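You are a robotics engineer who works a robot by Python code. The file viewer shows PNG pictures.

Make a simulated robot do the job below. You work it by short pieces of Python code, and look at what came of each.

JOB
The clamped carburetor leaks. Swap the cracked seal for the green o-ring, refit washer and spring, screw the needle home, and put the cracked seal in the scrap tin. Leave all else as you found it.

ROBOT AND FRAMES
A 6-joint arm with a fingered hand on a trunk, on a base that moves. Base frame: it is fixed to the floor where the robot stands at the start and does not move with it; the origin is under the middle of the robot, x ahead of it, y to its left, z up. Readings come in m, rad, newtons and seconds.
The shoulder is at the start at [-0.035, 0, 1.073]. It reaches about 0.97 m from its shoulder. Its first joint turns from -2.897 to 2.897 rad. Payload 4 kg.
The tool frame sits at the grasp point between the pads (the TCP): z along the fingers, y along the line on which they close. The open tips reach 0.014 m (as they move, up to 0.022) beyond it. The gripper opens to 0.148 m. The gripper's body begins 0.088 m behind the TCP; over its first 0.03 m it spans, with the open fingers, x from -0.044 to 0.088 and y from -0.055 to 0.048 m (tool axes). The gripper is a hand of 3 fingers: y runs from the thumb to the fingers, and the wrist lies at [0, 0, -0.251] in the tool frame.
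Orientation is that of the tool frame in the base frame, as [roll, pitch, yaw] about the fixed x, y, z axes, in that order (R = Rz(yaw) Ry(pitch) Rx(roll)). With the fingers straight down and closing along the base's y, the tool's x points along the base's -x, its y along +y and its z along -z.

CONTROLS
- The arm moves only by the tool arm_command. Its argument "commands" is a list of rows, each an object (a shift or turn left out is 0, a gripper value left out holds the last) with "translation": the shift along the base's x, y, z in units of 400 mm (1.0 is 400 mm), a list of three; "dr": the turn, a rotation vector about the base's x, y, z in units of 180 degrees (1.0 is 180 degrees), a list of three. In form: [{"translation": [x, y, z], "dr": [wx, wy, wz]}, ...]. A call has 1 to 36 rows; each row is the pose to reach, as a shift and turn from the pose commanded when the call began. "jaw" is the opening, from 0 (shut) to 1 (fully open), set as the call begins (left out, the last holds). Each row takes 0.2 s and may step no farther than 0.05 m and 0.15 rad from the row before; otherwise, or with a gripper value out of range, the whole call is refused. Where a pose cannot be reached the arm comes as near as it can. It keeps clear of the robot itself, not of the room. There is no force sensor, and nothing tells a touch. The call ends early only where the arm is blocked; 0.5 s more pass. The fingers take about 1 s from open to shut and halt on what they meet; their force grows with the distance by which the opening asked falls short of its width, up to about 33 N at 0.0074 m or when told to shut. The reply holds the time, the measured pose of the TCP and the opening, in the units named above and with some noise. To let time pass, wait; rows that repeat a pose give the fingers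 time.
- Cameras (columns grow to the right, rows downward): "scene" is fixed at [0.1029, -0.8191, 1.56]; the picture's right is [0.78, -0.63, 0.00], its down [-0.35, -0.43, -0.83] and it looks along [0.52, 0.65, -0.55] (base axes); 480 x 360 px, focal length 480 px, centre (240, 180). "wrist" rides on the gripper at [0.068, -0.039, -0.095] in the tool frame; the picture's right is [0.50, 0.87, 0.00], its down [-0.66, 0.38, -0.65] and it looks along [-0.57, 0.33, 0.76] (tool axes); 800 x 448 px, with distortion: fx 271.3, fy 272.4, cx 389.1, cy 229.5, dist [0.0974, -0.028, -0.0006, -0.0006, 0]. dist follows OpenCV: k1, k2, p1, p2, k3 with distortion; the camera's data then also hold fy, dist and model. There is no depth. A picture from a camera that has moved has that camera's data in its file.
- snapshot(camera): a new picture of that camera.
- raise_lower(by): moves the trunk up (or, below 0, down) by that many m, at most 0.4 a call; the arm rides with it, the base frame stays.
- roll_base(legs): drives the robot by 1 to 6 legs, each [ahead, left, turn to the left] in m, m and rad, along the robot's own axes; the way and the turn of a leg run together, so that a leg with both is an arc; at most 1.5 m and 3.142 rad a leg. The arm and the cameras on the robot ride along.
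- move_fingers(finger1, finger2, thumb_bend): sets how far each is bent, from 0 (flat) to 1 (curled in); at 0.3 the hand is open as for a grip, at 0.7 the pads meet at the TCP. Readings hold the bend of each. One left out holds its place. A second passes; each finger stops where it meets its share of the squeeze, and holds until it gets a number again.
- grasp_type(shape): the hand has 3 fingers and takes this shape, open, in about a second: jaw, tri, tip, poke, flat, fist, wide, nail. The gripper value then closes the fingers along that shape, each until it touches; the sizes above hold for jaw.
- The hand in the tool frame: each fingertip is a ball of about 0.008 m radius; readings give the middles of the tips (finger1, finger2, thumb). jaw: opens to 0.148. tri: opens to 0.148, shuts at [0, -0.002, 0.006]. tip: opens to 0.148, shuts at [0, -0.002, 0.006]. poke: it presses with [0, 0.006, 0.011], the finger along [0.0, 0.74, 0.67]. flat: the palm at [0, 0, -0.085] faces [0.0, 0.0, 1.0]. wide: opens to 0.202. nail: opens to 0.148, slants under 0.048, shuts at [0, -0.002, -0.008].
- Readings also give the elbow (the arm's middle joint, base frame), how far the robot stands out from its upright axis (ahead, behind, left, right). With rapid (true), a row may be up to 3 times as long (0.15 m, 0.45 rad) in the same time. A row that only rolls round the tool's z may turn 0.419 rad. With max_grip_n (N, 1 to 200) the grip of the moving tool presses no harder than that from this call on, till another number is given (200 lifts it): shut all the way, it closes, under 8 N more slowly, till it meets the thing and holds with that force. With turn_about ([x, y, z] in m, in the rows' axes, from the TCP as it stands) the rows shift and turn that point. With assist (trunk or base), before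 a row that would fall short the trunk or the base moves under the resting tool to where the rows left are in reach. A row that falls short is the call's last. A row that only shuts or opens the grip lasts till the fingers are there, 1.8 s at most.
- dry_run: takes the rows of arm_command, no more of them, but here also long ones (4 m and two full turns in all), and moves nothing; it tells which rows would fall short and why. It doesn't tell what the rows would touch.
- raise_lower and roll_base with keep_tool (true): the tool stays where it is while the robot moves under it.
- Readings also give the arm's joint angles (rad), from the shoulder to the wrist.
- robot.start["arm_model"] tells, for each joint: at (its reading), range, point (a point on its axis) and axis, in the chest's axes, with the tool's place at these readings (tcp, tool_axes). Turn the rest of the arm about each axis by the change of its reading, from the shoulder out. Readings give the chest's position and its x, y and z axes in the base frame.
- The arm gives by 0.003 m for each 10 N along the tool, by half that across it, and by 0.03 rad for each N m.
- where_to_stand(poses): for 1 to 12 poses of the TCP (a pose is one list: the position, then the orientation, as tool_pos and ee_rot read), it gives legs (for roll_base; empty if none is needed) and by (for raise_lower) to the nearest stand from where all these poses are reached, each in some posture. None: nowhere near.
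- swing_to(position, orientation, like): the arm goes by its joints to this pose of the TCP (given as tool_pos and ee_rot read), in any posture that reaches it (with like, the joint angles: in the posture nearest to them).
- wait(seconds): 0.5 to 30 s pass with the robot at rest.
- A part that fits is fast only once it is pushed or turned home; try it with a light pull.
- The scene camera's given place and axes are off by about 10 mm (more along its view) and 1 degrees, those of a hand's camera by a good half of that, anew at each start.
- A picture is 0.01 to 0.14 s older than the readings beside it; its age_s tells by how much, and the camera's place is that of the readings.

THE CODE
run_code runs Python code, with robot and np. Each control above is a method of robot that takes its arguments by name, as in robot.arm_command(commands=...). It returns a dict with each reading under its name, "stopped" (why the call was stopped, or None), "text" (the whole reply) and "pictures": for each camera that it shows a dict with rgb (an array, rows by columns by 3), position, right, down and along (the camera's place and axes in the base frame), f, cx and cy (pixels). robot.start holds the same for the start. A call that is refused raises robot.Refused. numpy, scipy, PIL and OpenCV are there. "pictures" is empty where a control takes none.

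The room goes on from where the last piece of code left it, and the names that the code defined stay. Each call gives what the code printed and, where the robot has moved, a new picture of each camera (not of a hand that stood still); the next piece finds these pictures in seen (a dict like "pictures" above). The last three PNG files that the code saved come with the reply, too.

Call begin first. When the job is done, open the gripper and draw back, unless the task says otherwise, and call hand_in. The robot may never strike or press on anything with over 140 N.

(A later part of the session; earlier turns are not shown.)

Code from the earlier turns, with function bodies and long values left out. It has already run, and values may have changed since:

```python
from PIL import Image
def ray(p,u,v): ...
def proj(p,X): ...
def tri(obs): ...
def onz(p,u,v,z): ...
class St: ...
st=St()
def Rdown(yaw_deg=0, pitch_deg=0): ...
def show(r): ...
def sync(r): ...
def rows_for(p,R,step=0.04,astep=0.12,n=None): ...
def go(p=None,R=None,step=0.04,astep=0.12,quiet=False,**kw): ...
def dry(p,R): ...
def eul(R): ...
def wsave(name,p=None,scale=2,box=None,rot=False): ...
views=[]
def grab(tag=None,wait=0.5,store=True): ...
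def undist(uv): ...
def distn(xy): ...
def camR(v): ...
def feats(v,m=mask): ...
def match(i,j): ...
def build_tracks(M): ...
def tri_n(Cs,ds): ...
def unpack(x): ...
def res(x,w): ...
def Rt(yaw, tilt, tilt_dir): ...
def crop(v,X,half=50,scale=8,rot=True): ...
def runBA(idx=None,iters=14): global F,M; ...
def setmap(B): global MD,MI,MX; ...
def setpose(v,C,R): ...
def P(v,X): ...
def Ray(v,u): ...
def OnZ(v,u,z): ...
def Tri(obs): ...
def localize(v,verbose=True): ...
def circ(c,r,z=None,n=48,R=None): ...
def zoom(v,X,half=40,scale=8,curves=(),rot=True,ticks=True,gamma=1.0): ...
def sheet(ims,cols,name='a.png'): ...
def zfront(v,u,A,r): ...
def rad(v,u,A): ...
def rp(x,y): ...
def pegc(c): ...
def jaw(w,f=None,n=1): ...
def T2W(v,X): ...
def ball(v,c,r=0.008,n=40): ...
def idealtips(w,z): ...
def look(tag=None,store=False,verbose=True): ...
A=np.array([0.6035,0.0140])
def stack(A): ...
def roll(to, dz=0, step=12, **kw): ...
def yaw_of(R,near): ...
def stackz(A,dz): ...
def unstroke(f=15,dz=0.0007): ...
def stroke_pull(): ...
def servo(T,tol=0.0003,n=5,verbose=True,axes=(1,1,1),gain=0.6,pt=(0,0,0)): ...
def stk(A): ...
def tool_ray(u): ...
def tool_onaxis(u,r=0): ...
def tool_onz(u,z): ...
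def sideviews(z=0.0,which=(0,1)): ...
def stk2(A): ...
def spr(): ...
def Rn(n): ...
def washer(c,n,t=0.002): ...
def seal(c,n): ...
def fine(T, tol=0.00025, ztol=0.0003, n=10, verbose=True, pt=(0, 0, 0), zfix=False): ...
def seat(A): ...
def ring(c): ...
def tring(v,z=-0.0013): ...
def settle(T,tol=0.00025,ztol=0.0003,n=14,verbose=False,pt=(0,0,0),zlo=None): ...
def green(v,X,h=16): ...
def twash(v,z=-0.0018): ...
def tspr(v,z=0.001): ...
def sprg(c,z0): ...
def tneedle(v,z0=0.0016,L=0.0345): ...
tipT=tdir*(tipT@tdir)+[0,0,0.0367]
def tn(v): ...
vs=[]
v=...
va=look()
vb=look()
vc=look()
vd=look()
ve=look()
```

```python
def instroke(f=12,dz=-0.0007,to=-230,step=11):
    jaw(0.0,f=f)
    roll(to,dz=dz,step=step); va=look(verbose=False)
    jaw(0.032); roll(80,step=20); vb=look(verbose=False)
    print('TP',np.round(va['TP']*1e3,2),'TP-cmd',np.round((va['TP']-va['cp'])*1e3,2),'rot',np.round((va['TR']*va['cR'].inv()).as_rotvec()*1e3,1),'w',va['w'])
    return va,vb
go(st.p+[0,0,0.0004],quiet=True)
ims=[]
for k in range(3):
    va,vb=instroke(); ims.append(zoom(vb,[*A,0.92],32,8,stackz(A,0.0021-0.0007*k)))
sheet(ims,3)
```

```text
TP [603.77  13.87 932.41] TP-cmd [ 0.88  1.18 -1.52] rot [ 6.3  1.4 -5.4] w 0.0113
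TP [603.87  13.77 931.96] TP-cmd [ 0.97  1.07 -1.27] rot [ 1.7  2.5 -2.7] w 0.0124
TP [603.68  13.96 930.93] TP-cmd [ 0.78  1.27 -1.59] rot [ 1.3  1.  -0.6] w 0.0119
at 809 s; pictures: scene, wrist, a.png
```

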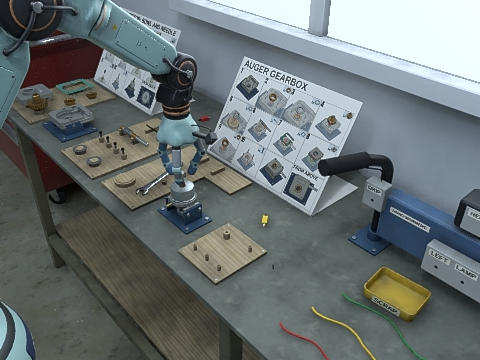

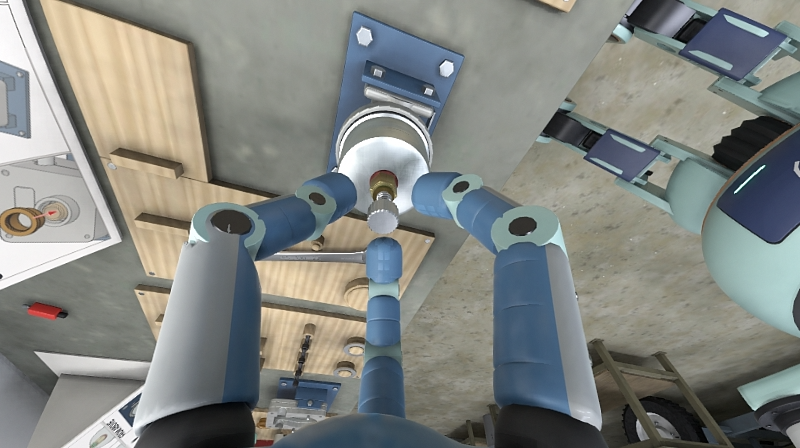

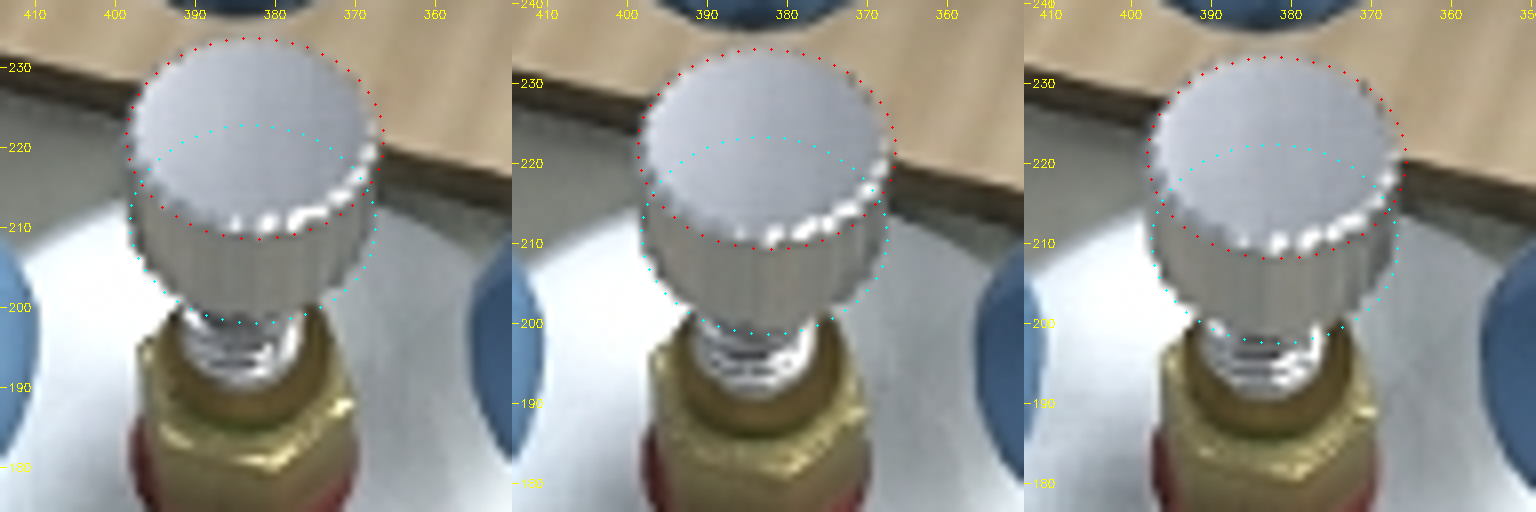

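```python
jaw(0.0,f=12); vs=[look(verbose=False)]
for k in range(14):
    roll(st.yaw-22,dz=-0.00004,step=6); v=look(verbose=False); vs.append(v)
    print(st.yaw,np.round(v['TP']*1e3,2),np.round((v['TR']*v['cR'].inv()).as_rotvec()*1e3,1),v['w'],np.round(v['tips'][:,:2].ravel()*1e3,1))
sheet([zoom(v,(383,214),20,7,[],ticks=False) for v in vs],5)
```

```text
58 [603.72  14.39 931.49] [1.6 3.7 3. ] 0.0098 [ 12.4   7.7 -10.8   7.4  -0.2 -12.5]
36 [603.66  14.31 931.66] [3.  0.5 2.7] 0.0099 [ 11.5   6.1 -11.3   5.7   0.5 -14.1]
14 [603.64  14.18 931.37] [-1.8 -1.   1. ] 0.0095 [ 11.9   6.8 -12.7   5.9   0.2 -12.6]
-8 [603.39  13.89 931.65] [2.6 2.2 0.4] 0.0098 [ 12.4   7.4 -12.3   5.6   0.2 -12.6]
-30 [603.68  13.76 931.63] [1.3 0.6 0.3] 0.0099 [ 11.3   5.5 -11.2   6.3   0.2 -12.6]
-52 [603.28  13.44 931.3 ] [-0.6 -1.2 -0.7] 0.0101 [ 12.    6.7 -11.2   6.3   0.2 -12.6]
-74 [603.69  13.46 931.49] [-1.9  0.9  1.6] 0.0101 [ 11.9   6.9 -11.2   6.3   0.2 -12.6]
-96 [603.62  13.37 931.31] [ 0.4 -0.3  0.6] 0.0101 [ 11.9   6.9 -11.2   6.3  -0.8 -14.2]
-118 [603.11  13.29 931.2 ] [-1.3  2.4  5.2] 0.0101 [ 11.9   6.9 -11.2   6.3   0.4 -13.8]
-140 [602.42  13.37 931.37] [-0.4 -1.6  2.5] 0.0097 [ 13.4   4.9 -10.1   7.1   0.4 -13.8]
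-162 [602.54  13.87 931.54] [-0.8  3.8 -1. ] 0.0094 [ 13.4   4.9 -10.1   7.1   0.4 -13.8]
-184 [602.61  14.26 931.88] [-2.5  4.8  8.4] 0.0094 [ 12.1   6.  -10.1   7.1   0.4 -13.8]
-206 [600.28  16.57 932.91] [1.4 3.9 2.4] 0.0067 [ -6.1   9.4  -8.9  -5.3  -0.2 -12.2]
-228 [600.68  17.63 933.  ] [2.4 6.1 1.3] 0.0063 [ -6.8   7.8  -8.2  -3.4  -0.2 -12.2]
at 835 s; pictures: scene, wrist, a.png
```

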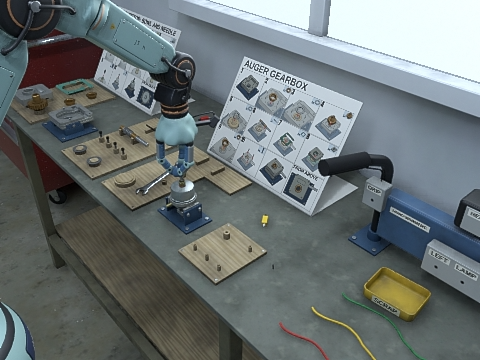

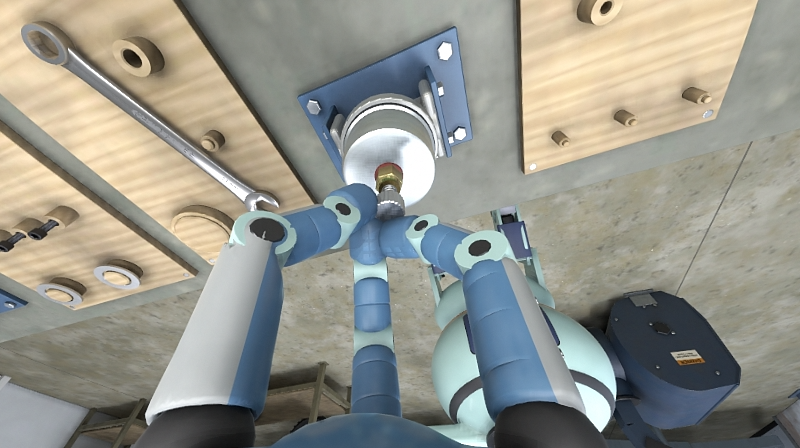

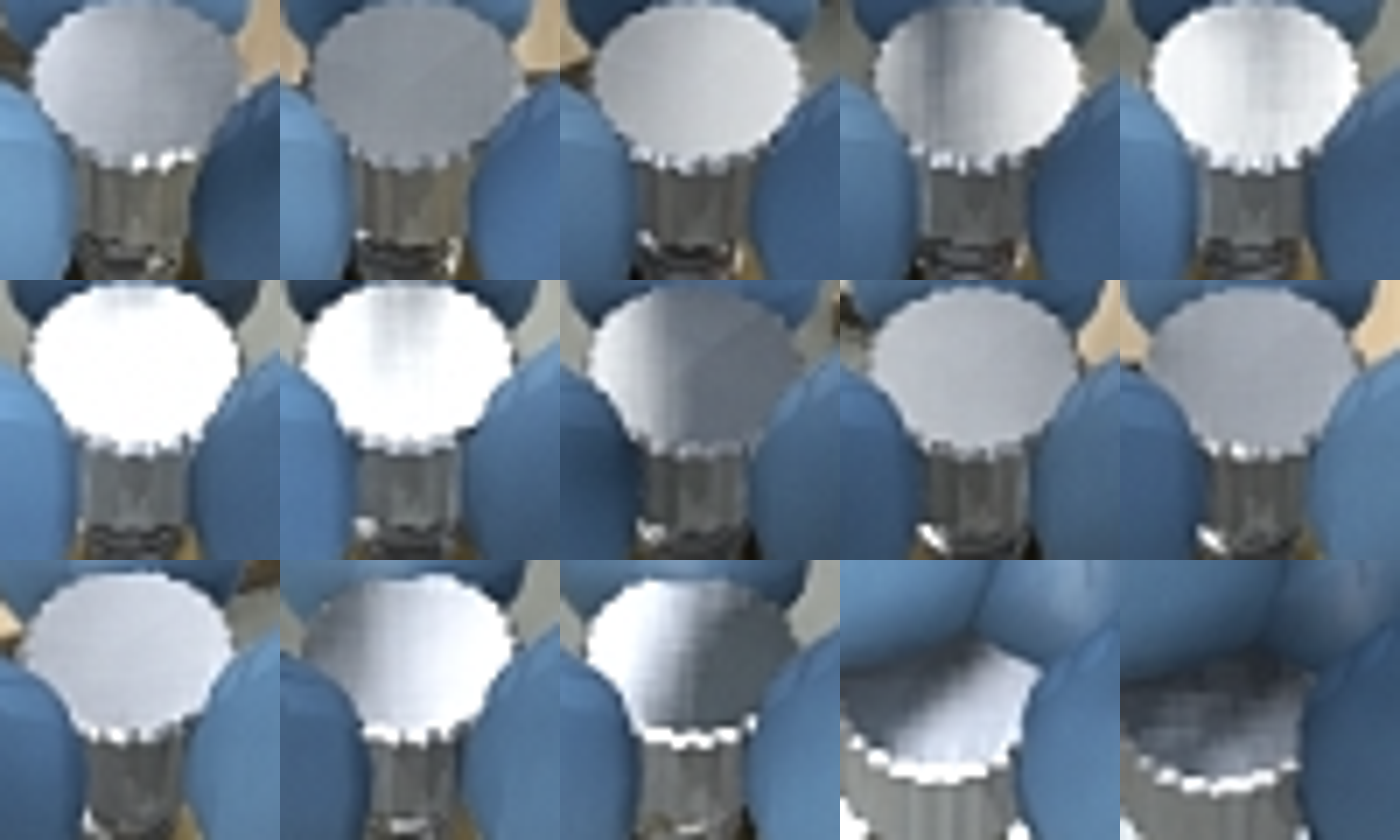

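```python
jaw(0.045); va=look(); print(va['tips'])
go(st.p+[0,0,0.03],step=0.006,quiet=True)
roll(-30,step=20)
go((0.604,0.014,1.0),step=0.02,quiet=True)
robot.grasp_type(shape='wide')
go((0.61,0.014,0.98),Rt(-30,28,0),quiet=True)
go((0.632,0.014,0.928),Rt(-30,28,0),step=0.02,quiet=True); s1=look()
go((0.61,0.014,0.99),Rt(-30,28,0),step=0.03,quiet=True)
go((0.604,0.012,1.0),Rdown(-120),quiet=True)
go((0.604,0.005,0.98),Rt(-120,40,-90),quiet=True)
go((0.604,-0.022,0.93),Rt(-120,40,-90),step=0.02,quiet=True); s2=look()
go((0.604,0.005,0.99),Rt(-120,40,-90),step=0.03,quiet=True)
go((0.604,0.012,1.0),Rdown(-120),quiet=True)
go((0.604,0.012,1.0),Rdown(-30),quiet=True); st.yaw=-30
sheet([zoom(v,[*A,0.913],52,5,stackz(A,0)) for v in (views[34],s2,s1)],3)
sheet([zoom(v,[*A,0.912],36,10,[]) for v in (s2,s1)],2,'b.png')
```

```text
loc n 50 TP [603.29  13.78 931.36] sd [0.17 0.17 0.1 ] TP-cmd [ 0.39  1.09 -0.61] rot-cmd [-0.3  3.8  1. ]
[[ 0.0264  0.016   0.0053]
 [-0.0271  0.016   0.007 ]
 [-0.0005 -0.0304  0.0059]]
loc n 194 TP [632.22  14.79 927.06] sd [0.09 0.14 0.15] TP-cmd [ 0.22  0.79 -0.94] rot-cmd [ 3.7  2.4 -0.9]
loc n 43 TP [603.6  -20.38 929.44] sd [0.26 0.22 0.22] TP-cmd [-0.4   1.62 -0.56] rot-cmd [ 0.6 -4.2 -0.9]
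at 860 s; pictures: scene, wrist, a.png, b.png
```

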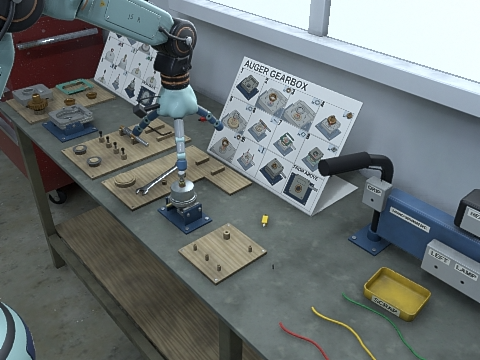

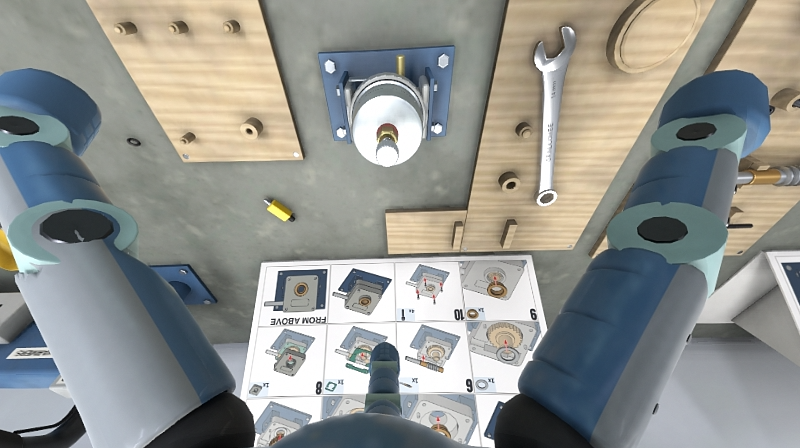

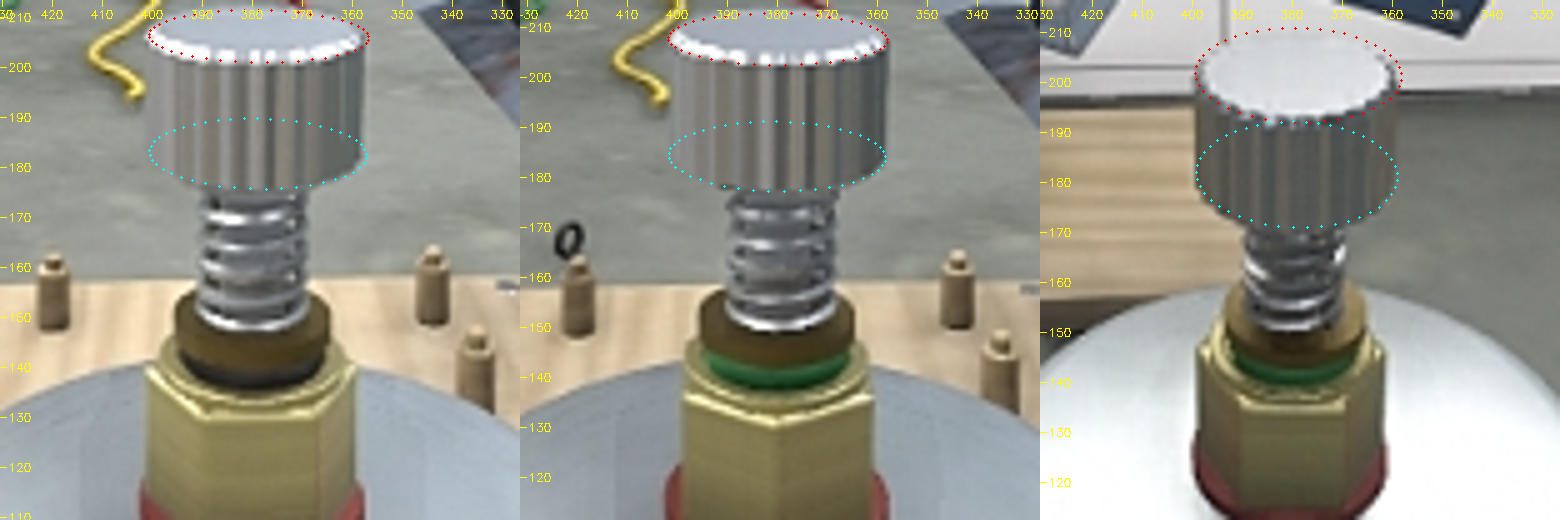

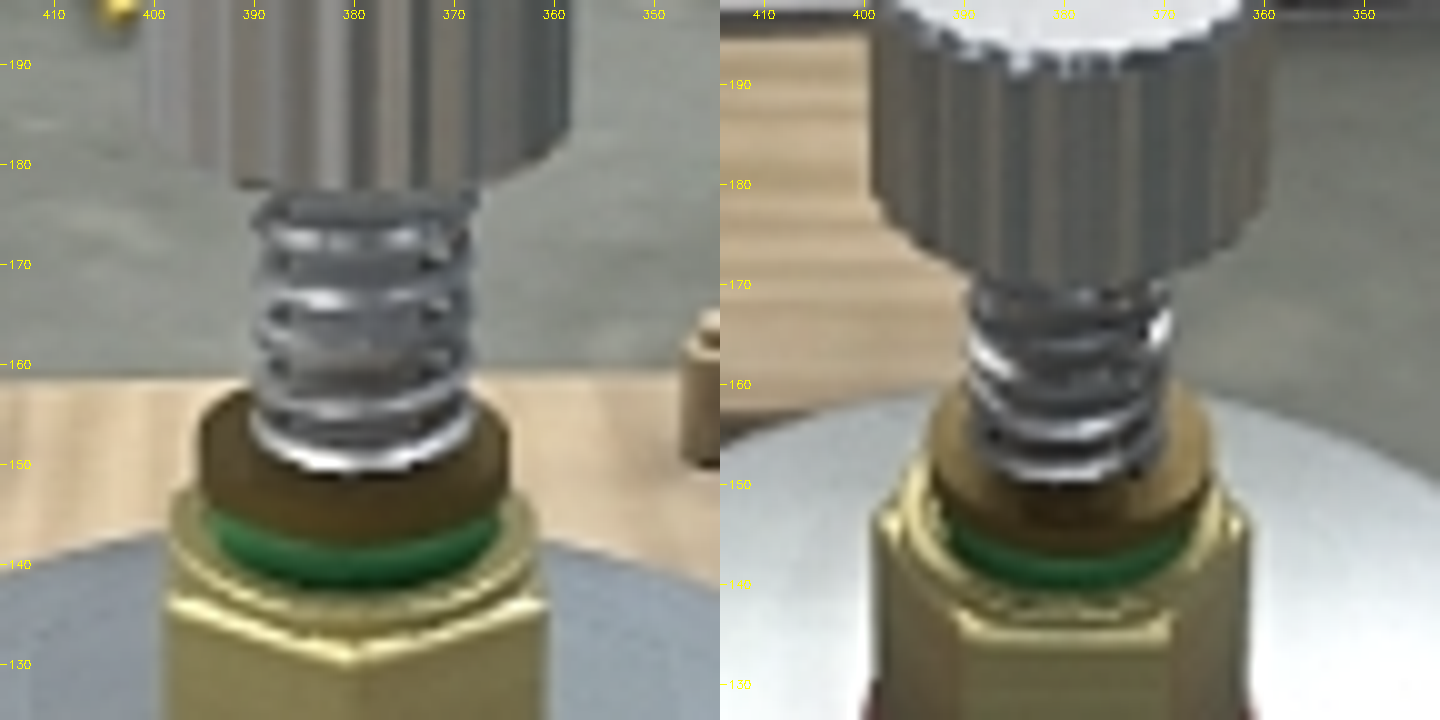

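```python
def hexm(a,r=0.00805):
    out=[]
    for k in range(6):
        t=np.radians(a+60*k); out+= [[A[0]+r*np.cos(t),A[1]+r*np.sin(t),z] for z in np.linspace(0.8950,0.9040,5)]
    return np.array(out)
def cornerang(v,u,vv,r=0.00805):
    o,d=Ray(v,np.array([u,vv],float)); dd=d[:2]; w=o[:2]-A
    a=dd@dd;b=2*w@dd;c=w@w-r*r; t=(-b-np.sqrt(b*b-4*a*c))/(2*a); X=o+t*d
    return np.degrees(np.arctan2(X[1]-A[1],X[0]-A[0])),X[2]
print('orig',cornerang(views[34],389.3,129.7),cornerang(views[34],366.6,130.3))
print('now',cornerang(s2,380,130.5),cornerang(s1,390,135),cornerang(s1,369.4,134.8))
seq=vs
sheet([zoom(v,[*A,0.901],20,7,[hexm(2)],ticks=False,gamma=0.9) for v in seq],5)
```

```text
orig (np.float64(61.954116638932334), np.float64(0.9040698500937663)) (np.float64(121.34211235655941), np.float64(0.9042133178821818))
now (np.float64(89.06517813287645), np.float64(0.9042842257492041)) (np.float64(147.73447521793577), np.float64(0.9038015983669321)) (np.float64(-151.50365446560656), np.float64(0.9039865500132847))
at 860 s; pictures: a.png
```

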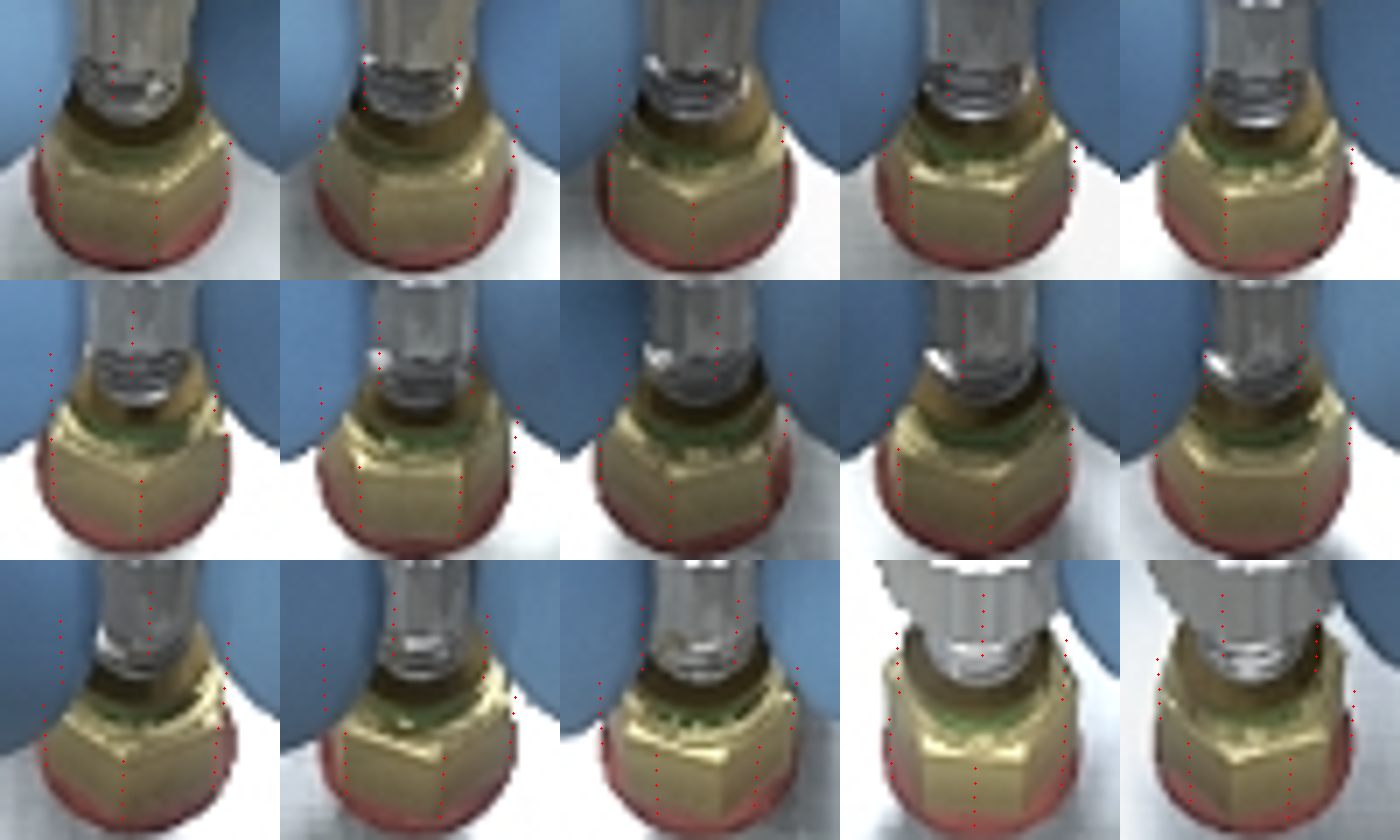

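```python
go((*A,0.97),Rdown(-31.5),quiet=True); st.yaw=-31.5
robot.grasp_type(shape='nail'); jaw(0.032,f=10)
go((A[0]-0.0003,A[1]-0.0005,0.94),step=0.015,quiet=True)
go((A[0]-0.0003,A[1]-0.0005,0.899),step=0.005,quiet=True)
v0=settle((*A,0.8960),tol=0.00035,ztol=0.0004,n=10)
jaw(0.0,f=10); va=look(); print(va['w'],va['tips'])
roll(st.yaw+12,step=2); vb=look(); print(vb['w'],vb['tips'])
jaw(0.032); vc=look()
sheet([zoom(v,[*A,0.903],28,9,[hexm(28.5)],gamma=0.9) for v in (v0,va,vb,vc)],2)
```

```text
settled 3 err [-0.24  0.13  0.39] n 170
loc n 165 TP [603.9   14.29 895.02] sd [0.05 0.07 0.06] TP-cmd [ 0.7   0.79 -1.36] rot-cmd [2.9 1.2 1.5]
0.0102 [[ 0.0113  0.0062 -0.0083]
 [-0.0102  0.0063 -0.0081]
 [-0.0003 -0.0128 -0.0092]]
loc n 183 TP [603.84  14.73 895.3 ] sd [0.05 0.07 0.06] TP-cmd [ 0.64  1.23 -1.08] rot-cmd [ 2.7  0.8 -1.2]
0.01 [[ 0.0102  0.0068 -0.0079]
 [-0.0111  0.0048 -0.008 ]
 [ 0.0007 -0.0145 -0.0086]]
loc n 160 TP [604.06  14.48 895.55] sd [0.05 0.07 0.06] TP-cmd [ 0.86  0.98 -0.83] rot-cmd [2.1 1.3 1.5]
at 876 s; pictures: scene, wrist, a.png
```

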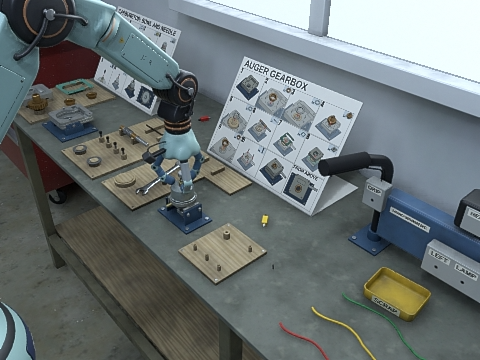

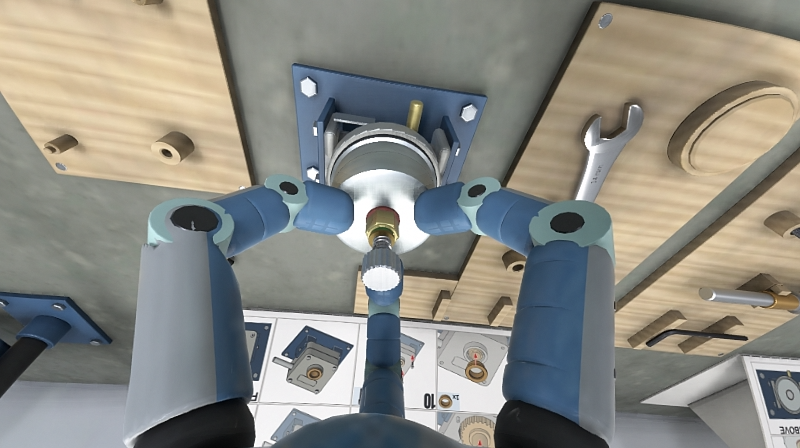

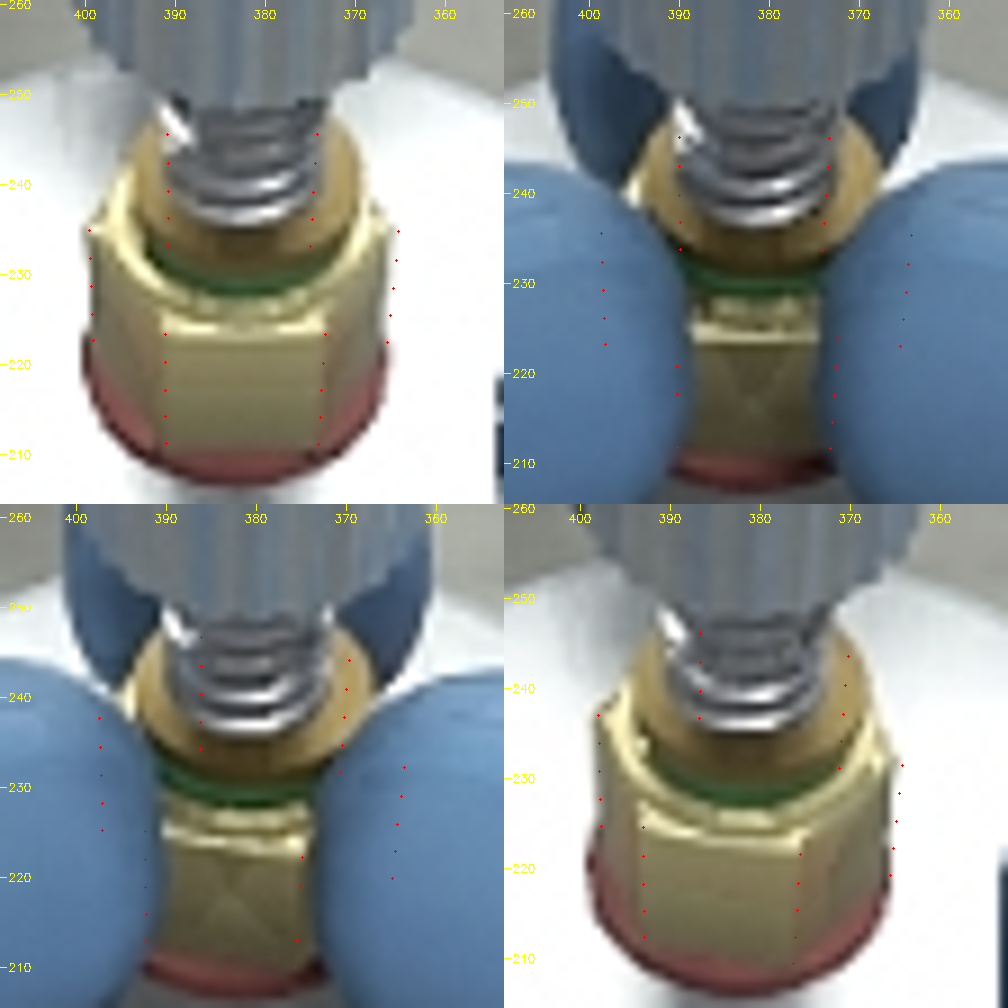

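```python
roll(-31.5,step=4)
v0=settle((*A,0.8961),tol=0.00035,ztol=0.0004,n=8)
jaw(0.0,f=16); vs=[look(verbose=False)]
for d in (12,4,4,4,4):
    roll(st.yaw+d,step=2); v=look(verbose=False); vs.append(v)
    print(st.yaw,np.round(v['TP']*1e3,2),np.round((v['TR']*v['cR'].inv()).as_rotvec()*1e3,1),v['w'],np.round(v['tips'][:,:2].ravel()*1e3,1))
    if np.abs(v['TP'][:2]-A).max()>0.002: break
jaw(0.032); vs.append(look())
sheet([zoom(v,[*A,0.903],24,8,[hexm(28.5)],gamma=0.9) for v in vs],4)
```

```text
settled 4 err [-0.23 -0.01  0.27] n 165
-19.5 [603.62  14.32 895.84] [ 1.5  1.3 -4.5] 0.0103 [  9.8   7.5 -11.5   5.2   0.  -13.1]
-15.5 [603.65  14.54 895.77] [ 2.  -1.2 -8.1] 0.0104 [  9.9   8.3 -11.7   5.4   0.  -13.1]
-11.5 [603.81  14.62 896.17] [ 2.8 -0.2 -9.6] 0.0103 [  9.9   8.3 -10.9   5.   -0.4 -14.1]
-7.5 [603.93  14.7  896.22] [  6.5  -1.1 -11.6] 0.0105 [  9.9   8.3  -9.2   9.    0.5 -14.2]
-3.5 [603.98  15.72 896.39] [ 3.2 -1.5 -8.3] 0.0111 [  9.9   8.3  -9.2   9.    0.  -15.4]
loc n 166 TP [603.4   14.42 896.27] sd [0.05 0.06 0.07] TP-cmd [ 0.87  0.92 -0.38] rot-cmd [ 2.1 -0.4 -4.1]
at 892 s; pictures: scene, wrist, a.png
```

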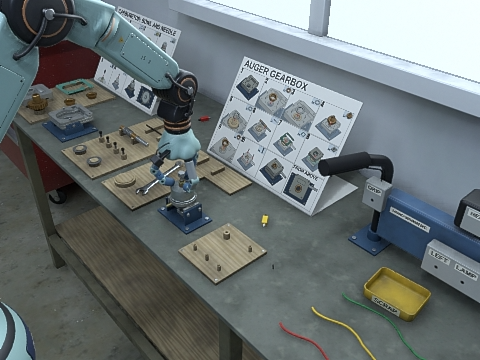

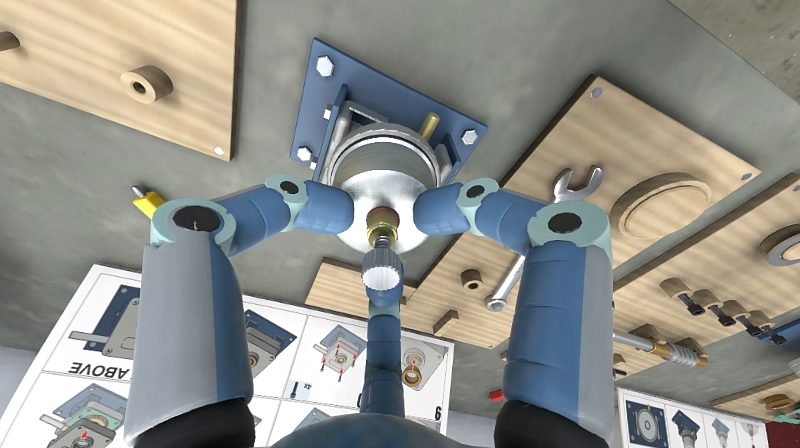

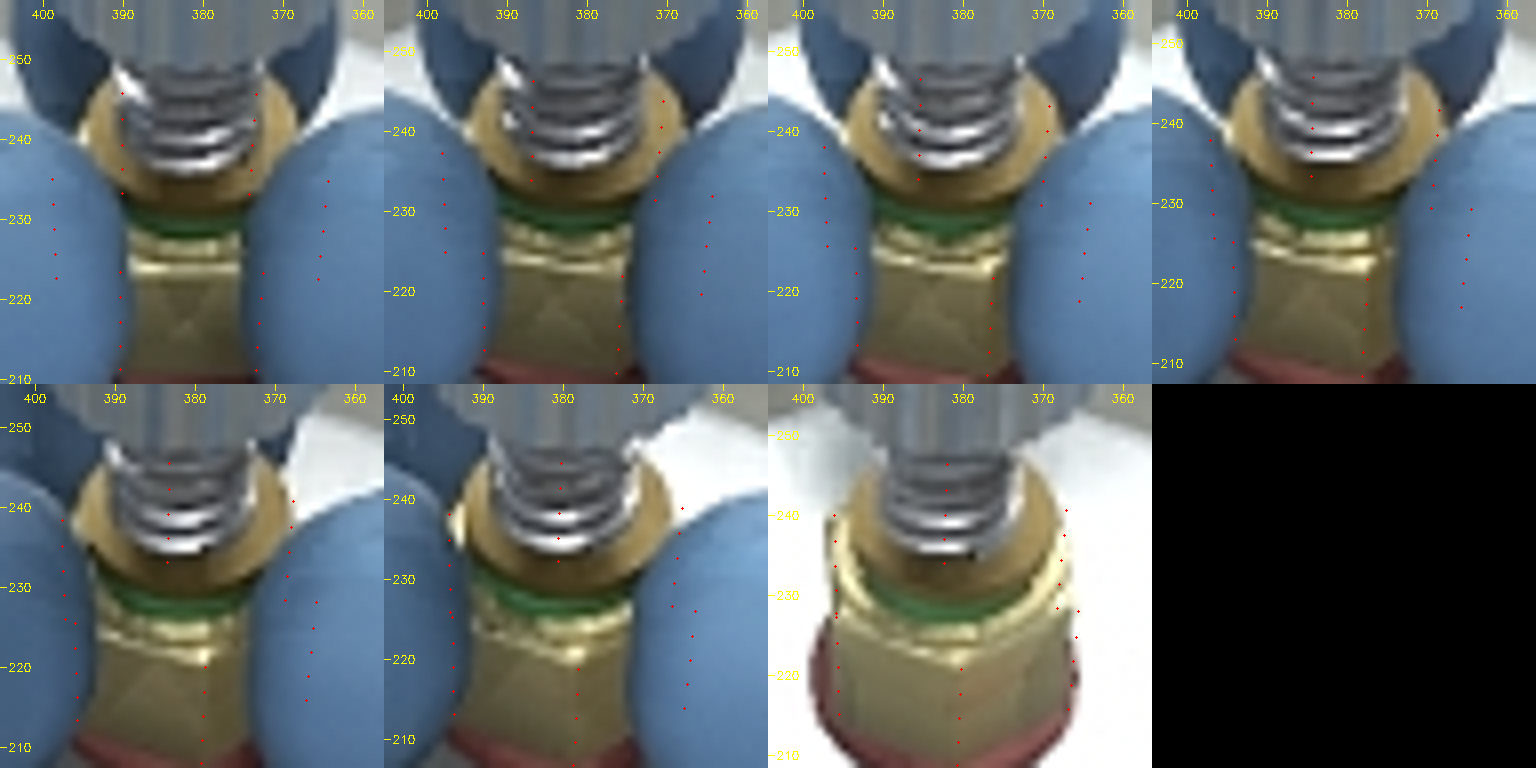

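```python
roll(-31.5,step=4)
v0=settle((*A,0.8960),tol=0.00035,ztol=0.0004,n=8)
jaw(0.0,f=30); vs=[look(verbose=False)]; print(np.round((vs[0]['TR']*vs[0]['cR'].inv()).as_rotvec()*1e3,1),vs[0]['w'],np.round(vs[0]['tips'][:,:2].ravel()*1e3,1))
for d in (10,4,3):
    roll(st.yaw+d,step=2); v=look(verbose=False); vs.append(v)
    print(st.yaw,np.round(v['TP']*1e3,2),np.round((v['TR']*v['cR'].inv()).as_rotvec()*1e3,1),v['w'],np.round(v['tips'][:,:2].ravel()*1e3,1))
    if np.abs(v['TP'][:2]-A).max()>0.002: break
sheet([zoom(v,[*A,0.903],24,8,[hexm(28.5)],gamma=0.9) for v in vs],4)
```

```text
settled 0 err [ 0.23 -0.26 -0.28] n 187
[ 1.9 -0.3  5.7] 0.0098 [ 10.4   6.  -11.    6.   -0.7 -13.2]
-21.5 [602.81  14.68 896.09] [  2.4  -0.  -11.3] 0.0093 [  9.    7.2 -11.3   5.7  -0.7 -13.2]
-17.5 [602.8   14.66 896.49] [ 2.6 -0.1 -6.8] 0.0089 [  9.    7.2 -11.8   5.3  -0.4 -14. ]
-14.5 [602.82  14.41 896.4 ] [  3.6  -0.7 -12.8] 0.0088 [  9.    7.2 -11.8   5.3  -0.4 -14. ]
at 901 s; pictures: scene, wrist, a.png
```

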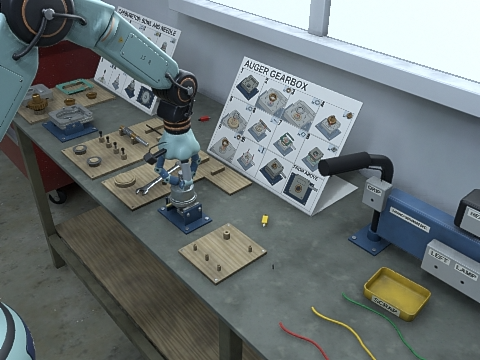

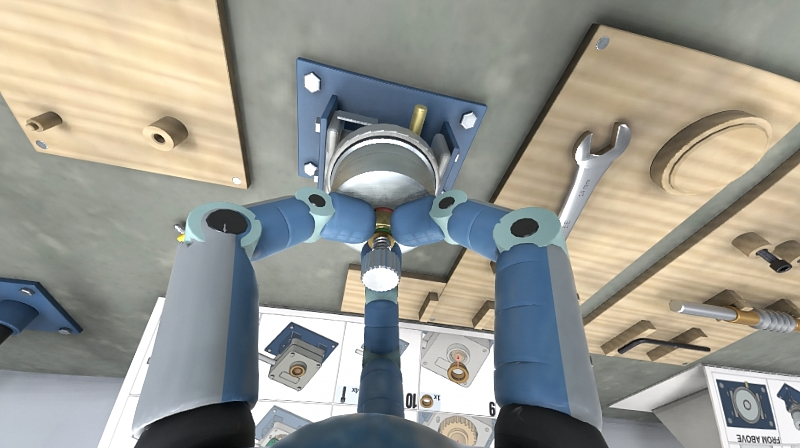

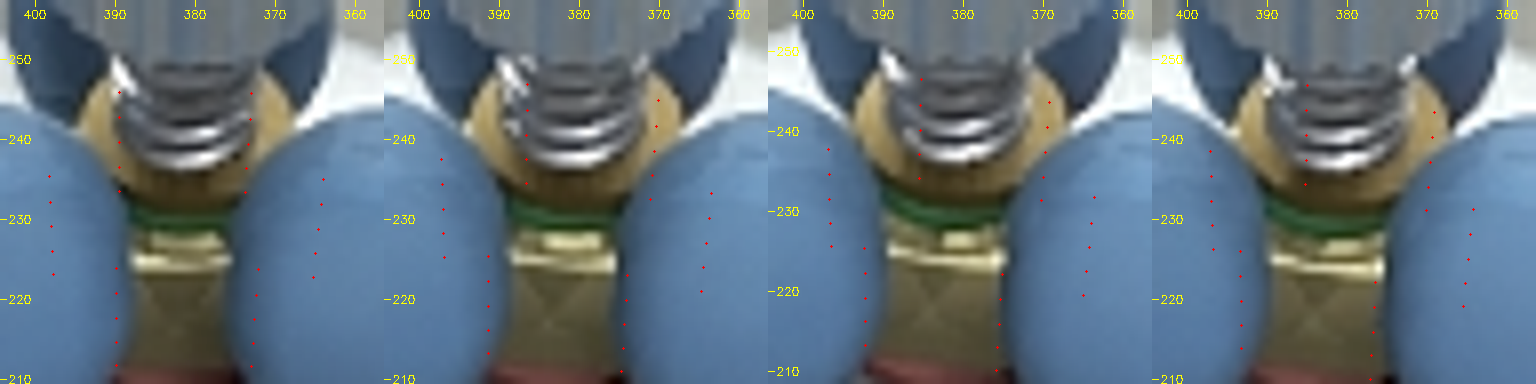

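```python
vs=[]
for d in (3,3,4):
    roll(st.yaw+d,step=2); v=look(verbose=False); vs.append(v)
    print(st.yaw,np.round(v['TP']*1e3,2),np.round((v['TR']*v['cR'].inv()).as_rotvec()*1e3,1),v['w'],np.round(v['tips'][:,:2].ravel()*1e3,1))
    if np.abs(v['TP'][:2]-A).max()>0.002: break
jaw(0.032); vs.append(look())
sheet([zoom(v,[*A,0.903],24,8,[hexm(28.5)],gamma=0.9) for v in vs],4)
```

```text
-11.5 [603.14  14.43 896.31] [  4.6  -0.  -13.1] 0.0089 [  9.8   6.5 -10.7   6.2  -0.4 -14. ]
-8.5 [603.5   14.55 896.25] [ 5.6  1.9 -9.7] 0.0088 [ 10.1   6.3 -10.    5.5  -0.1 -12.2]
-4.5 [603.65  14.54 896.37] [  2.9  -0.  -11.1] 0.0088 [ 10.1   6.3 -10.    6.6  -0.1 -12.2]
loc n 169 TP [603.61  14.52 896.22] sd [0.06 0.07 0.07] TP-cmd [ 1.08  1.02 -0.44] rot-cmd [ 2.6 -1.6 -2.8]
at 906 s; pictures: scene, wrist, a.png
```

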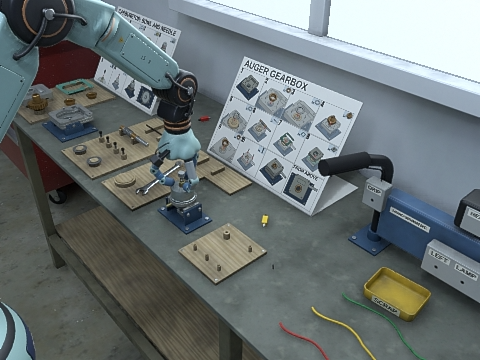

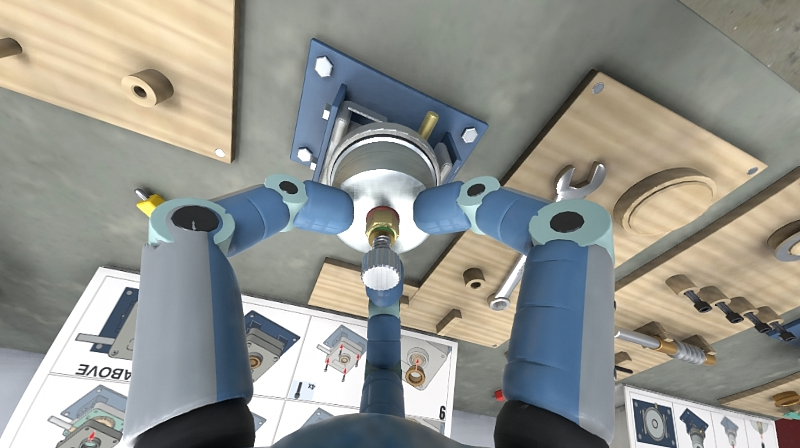

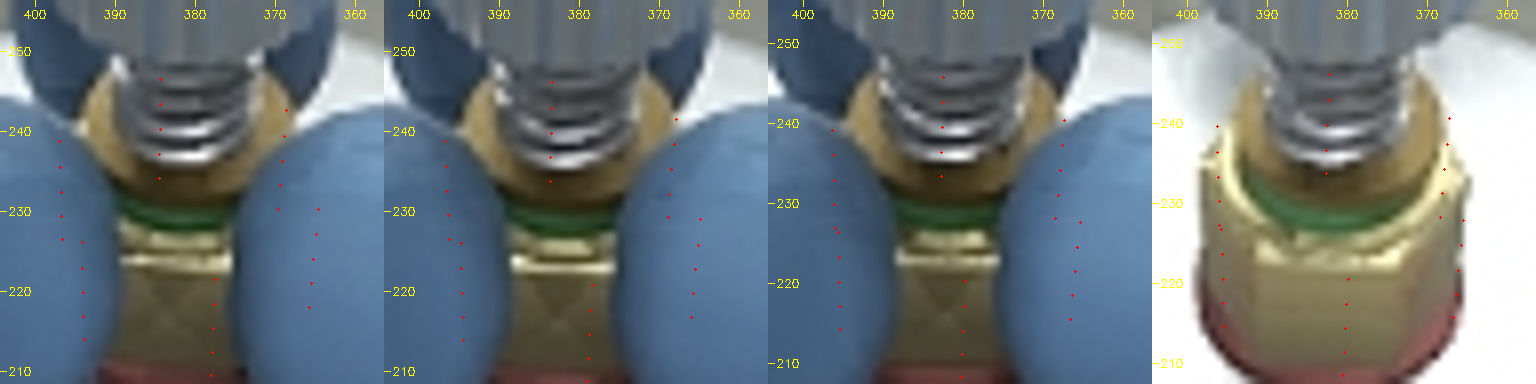

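```python
v=vs[-1]
a1=cornerang(v,391.2,222.2);a2=cornerang(v,373.4,221.6); print(a1,a2, 'mod60',a1[0]%60,a2[0]%60,'found 61.6')
```

```text
(np.float64(170.31973167833436), np.float64(0.9033377848726178)) (np.float64(-129.32647334697066), np.float64(0.9038084759401191)) mod60 50.319731678334364 50.67352665302934 found 61.6
at 906 s; pictures: none, as the robot has not moved
```

```python
go(st.p+[0,0,0.05],step=0.006,quiet=True)
go((0.60,0.0,0.99),Rdown(-30),quiet=True); st.yaw=-30
go((0.62,-0.27,0.97),step=0.03,quiet=True)
jaw(0.045,f=2)
go((0.64,-0.32,0.93),Rdown(-75),step=0.03,quiet=True); st.yaw=-75
t1=look()
go((0.66,-0.38,0.93),Rdown(-50),step=0.03,quiet=True); st.yaw=-50
t2=look()
Image.fromarray(t1['rgb']).resize((1600,896),Image.BICUBIC).save('a.png')
Image.fromarray(t2['rgb']).resize((1600,896),Image.BICUBIC).save('b.png')
r=robot.where_to_stand(poses=[[0.79,-0.48,0.82]+eul(Rdown(-30)),[0.79,-0.48,0.88]+eul(Rdown(-30)),[0.652,-0.26,0.80]+eul(Rdown(-30))]); print(r['text'])
```

```text
loc n 28 TP [ 641.1  -319.15  929.1 ] sd [0.17 0.17 0.18] TP-cmd [ 1.1   0.85 -0.9 ] rot-cmd [-0.7  0.9  1.8]
loc n 22 TP [ 660.73 -379.45  929.4 ] sd [0.21 0.24 0.28] TP-cmd [ 0.73  0.55 -0.6 ] rot-cmd [-2.5 -2.7  0.1]
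legs: [[0.15, -0.375, 0.0]]
by: 0.0
at 917 s; pictures: scene, wrist, a.png, b.png
```

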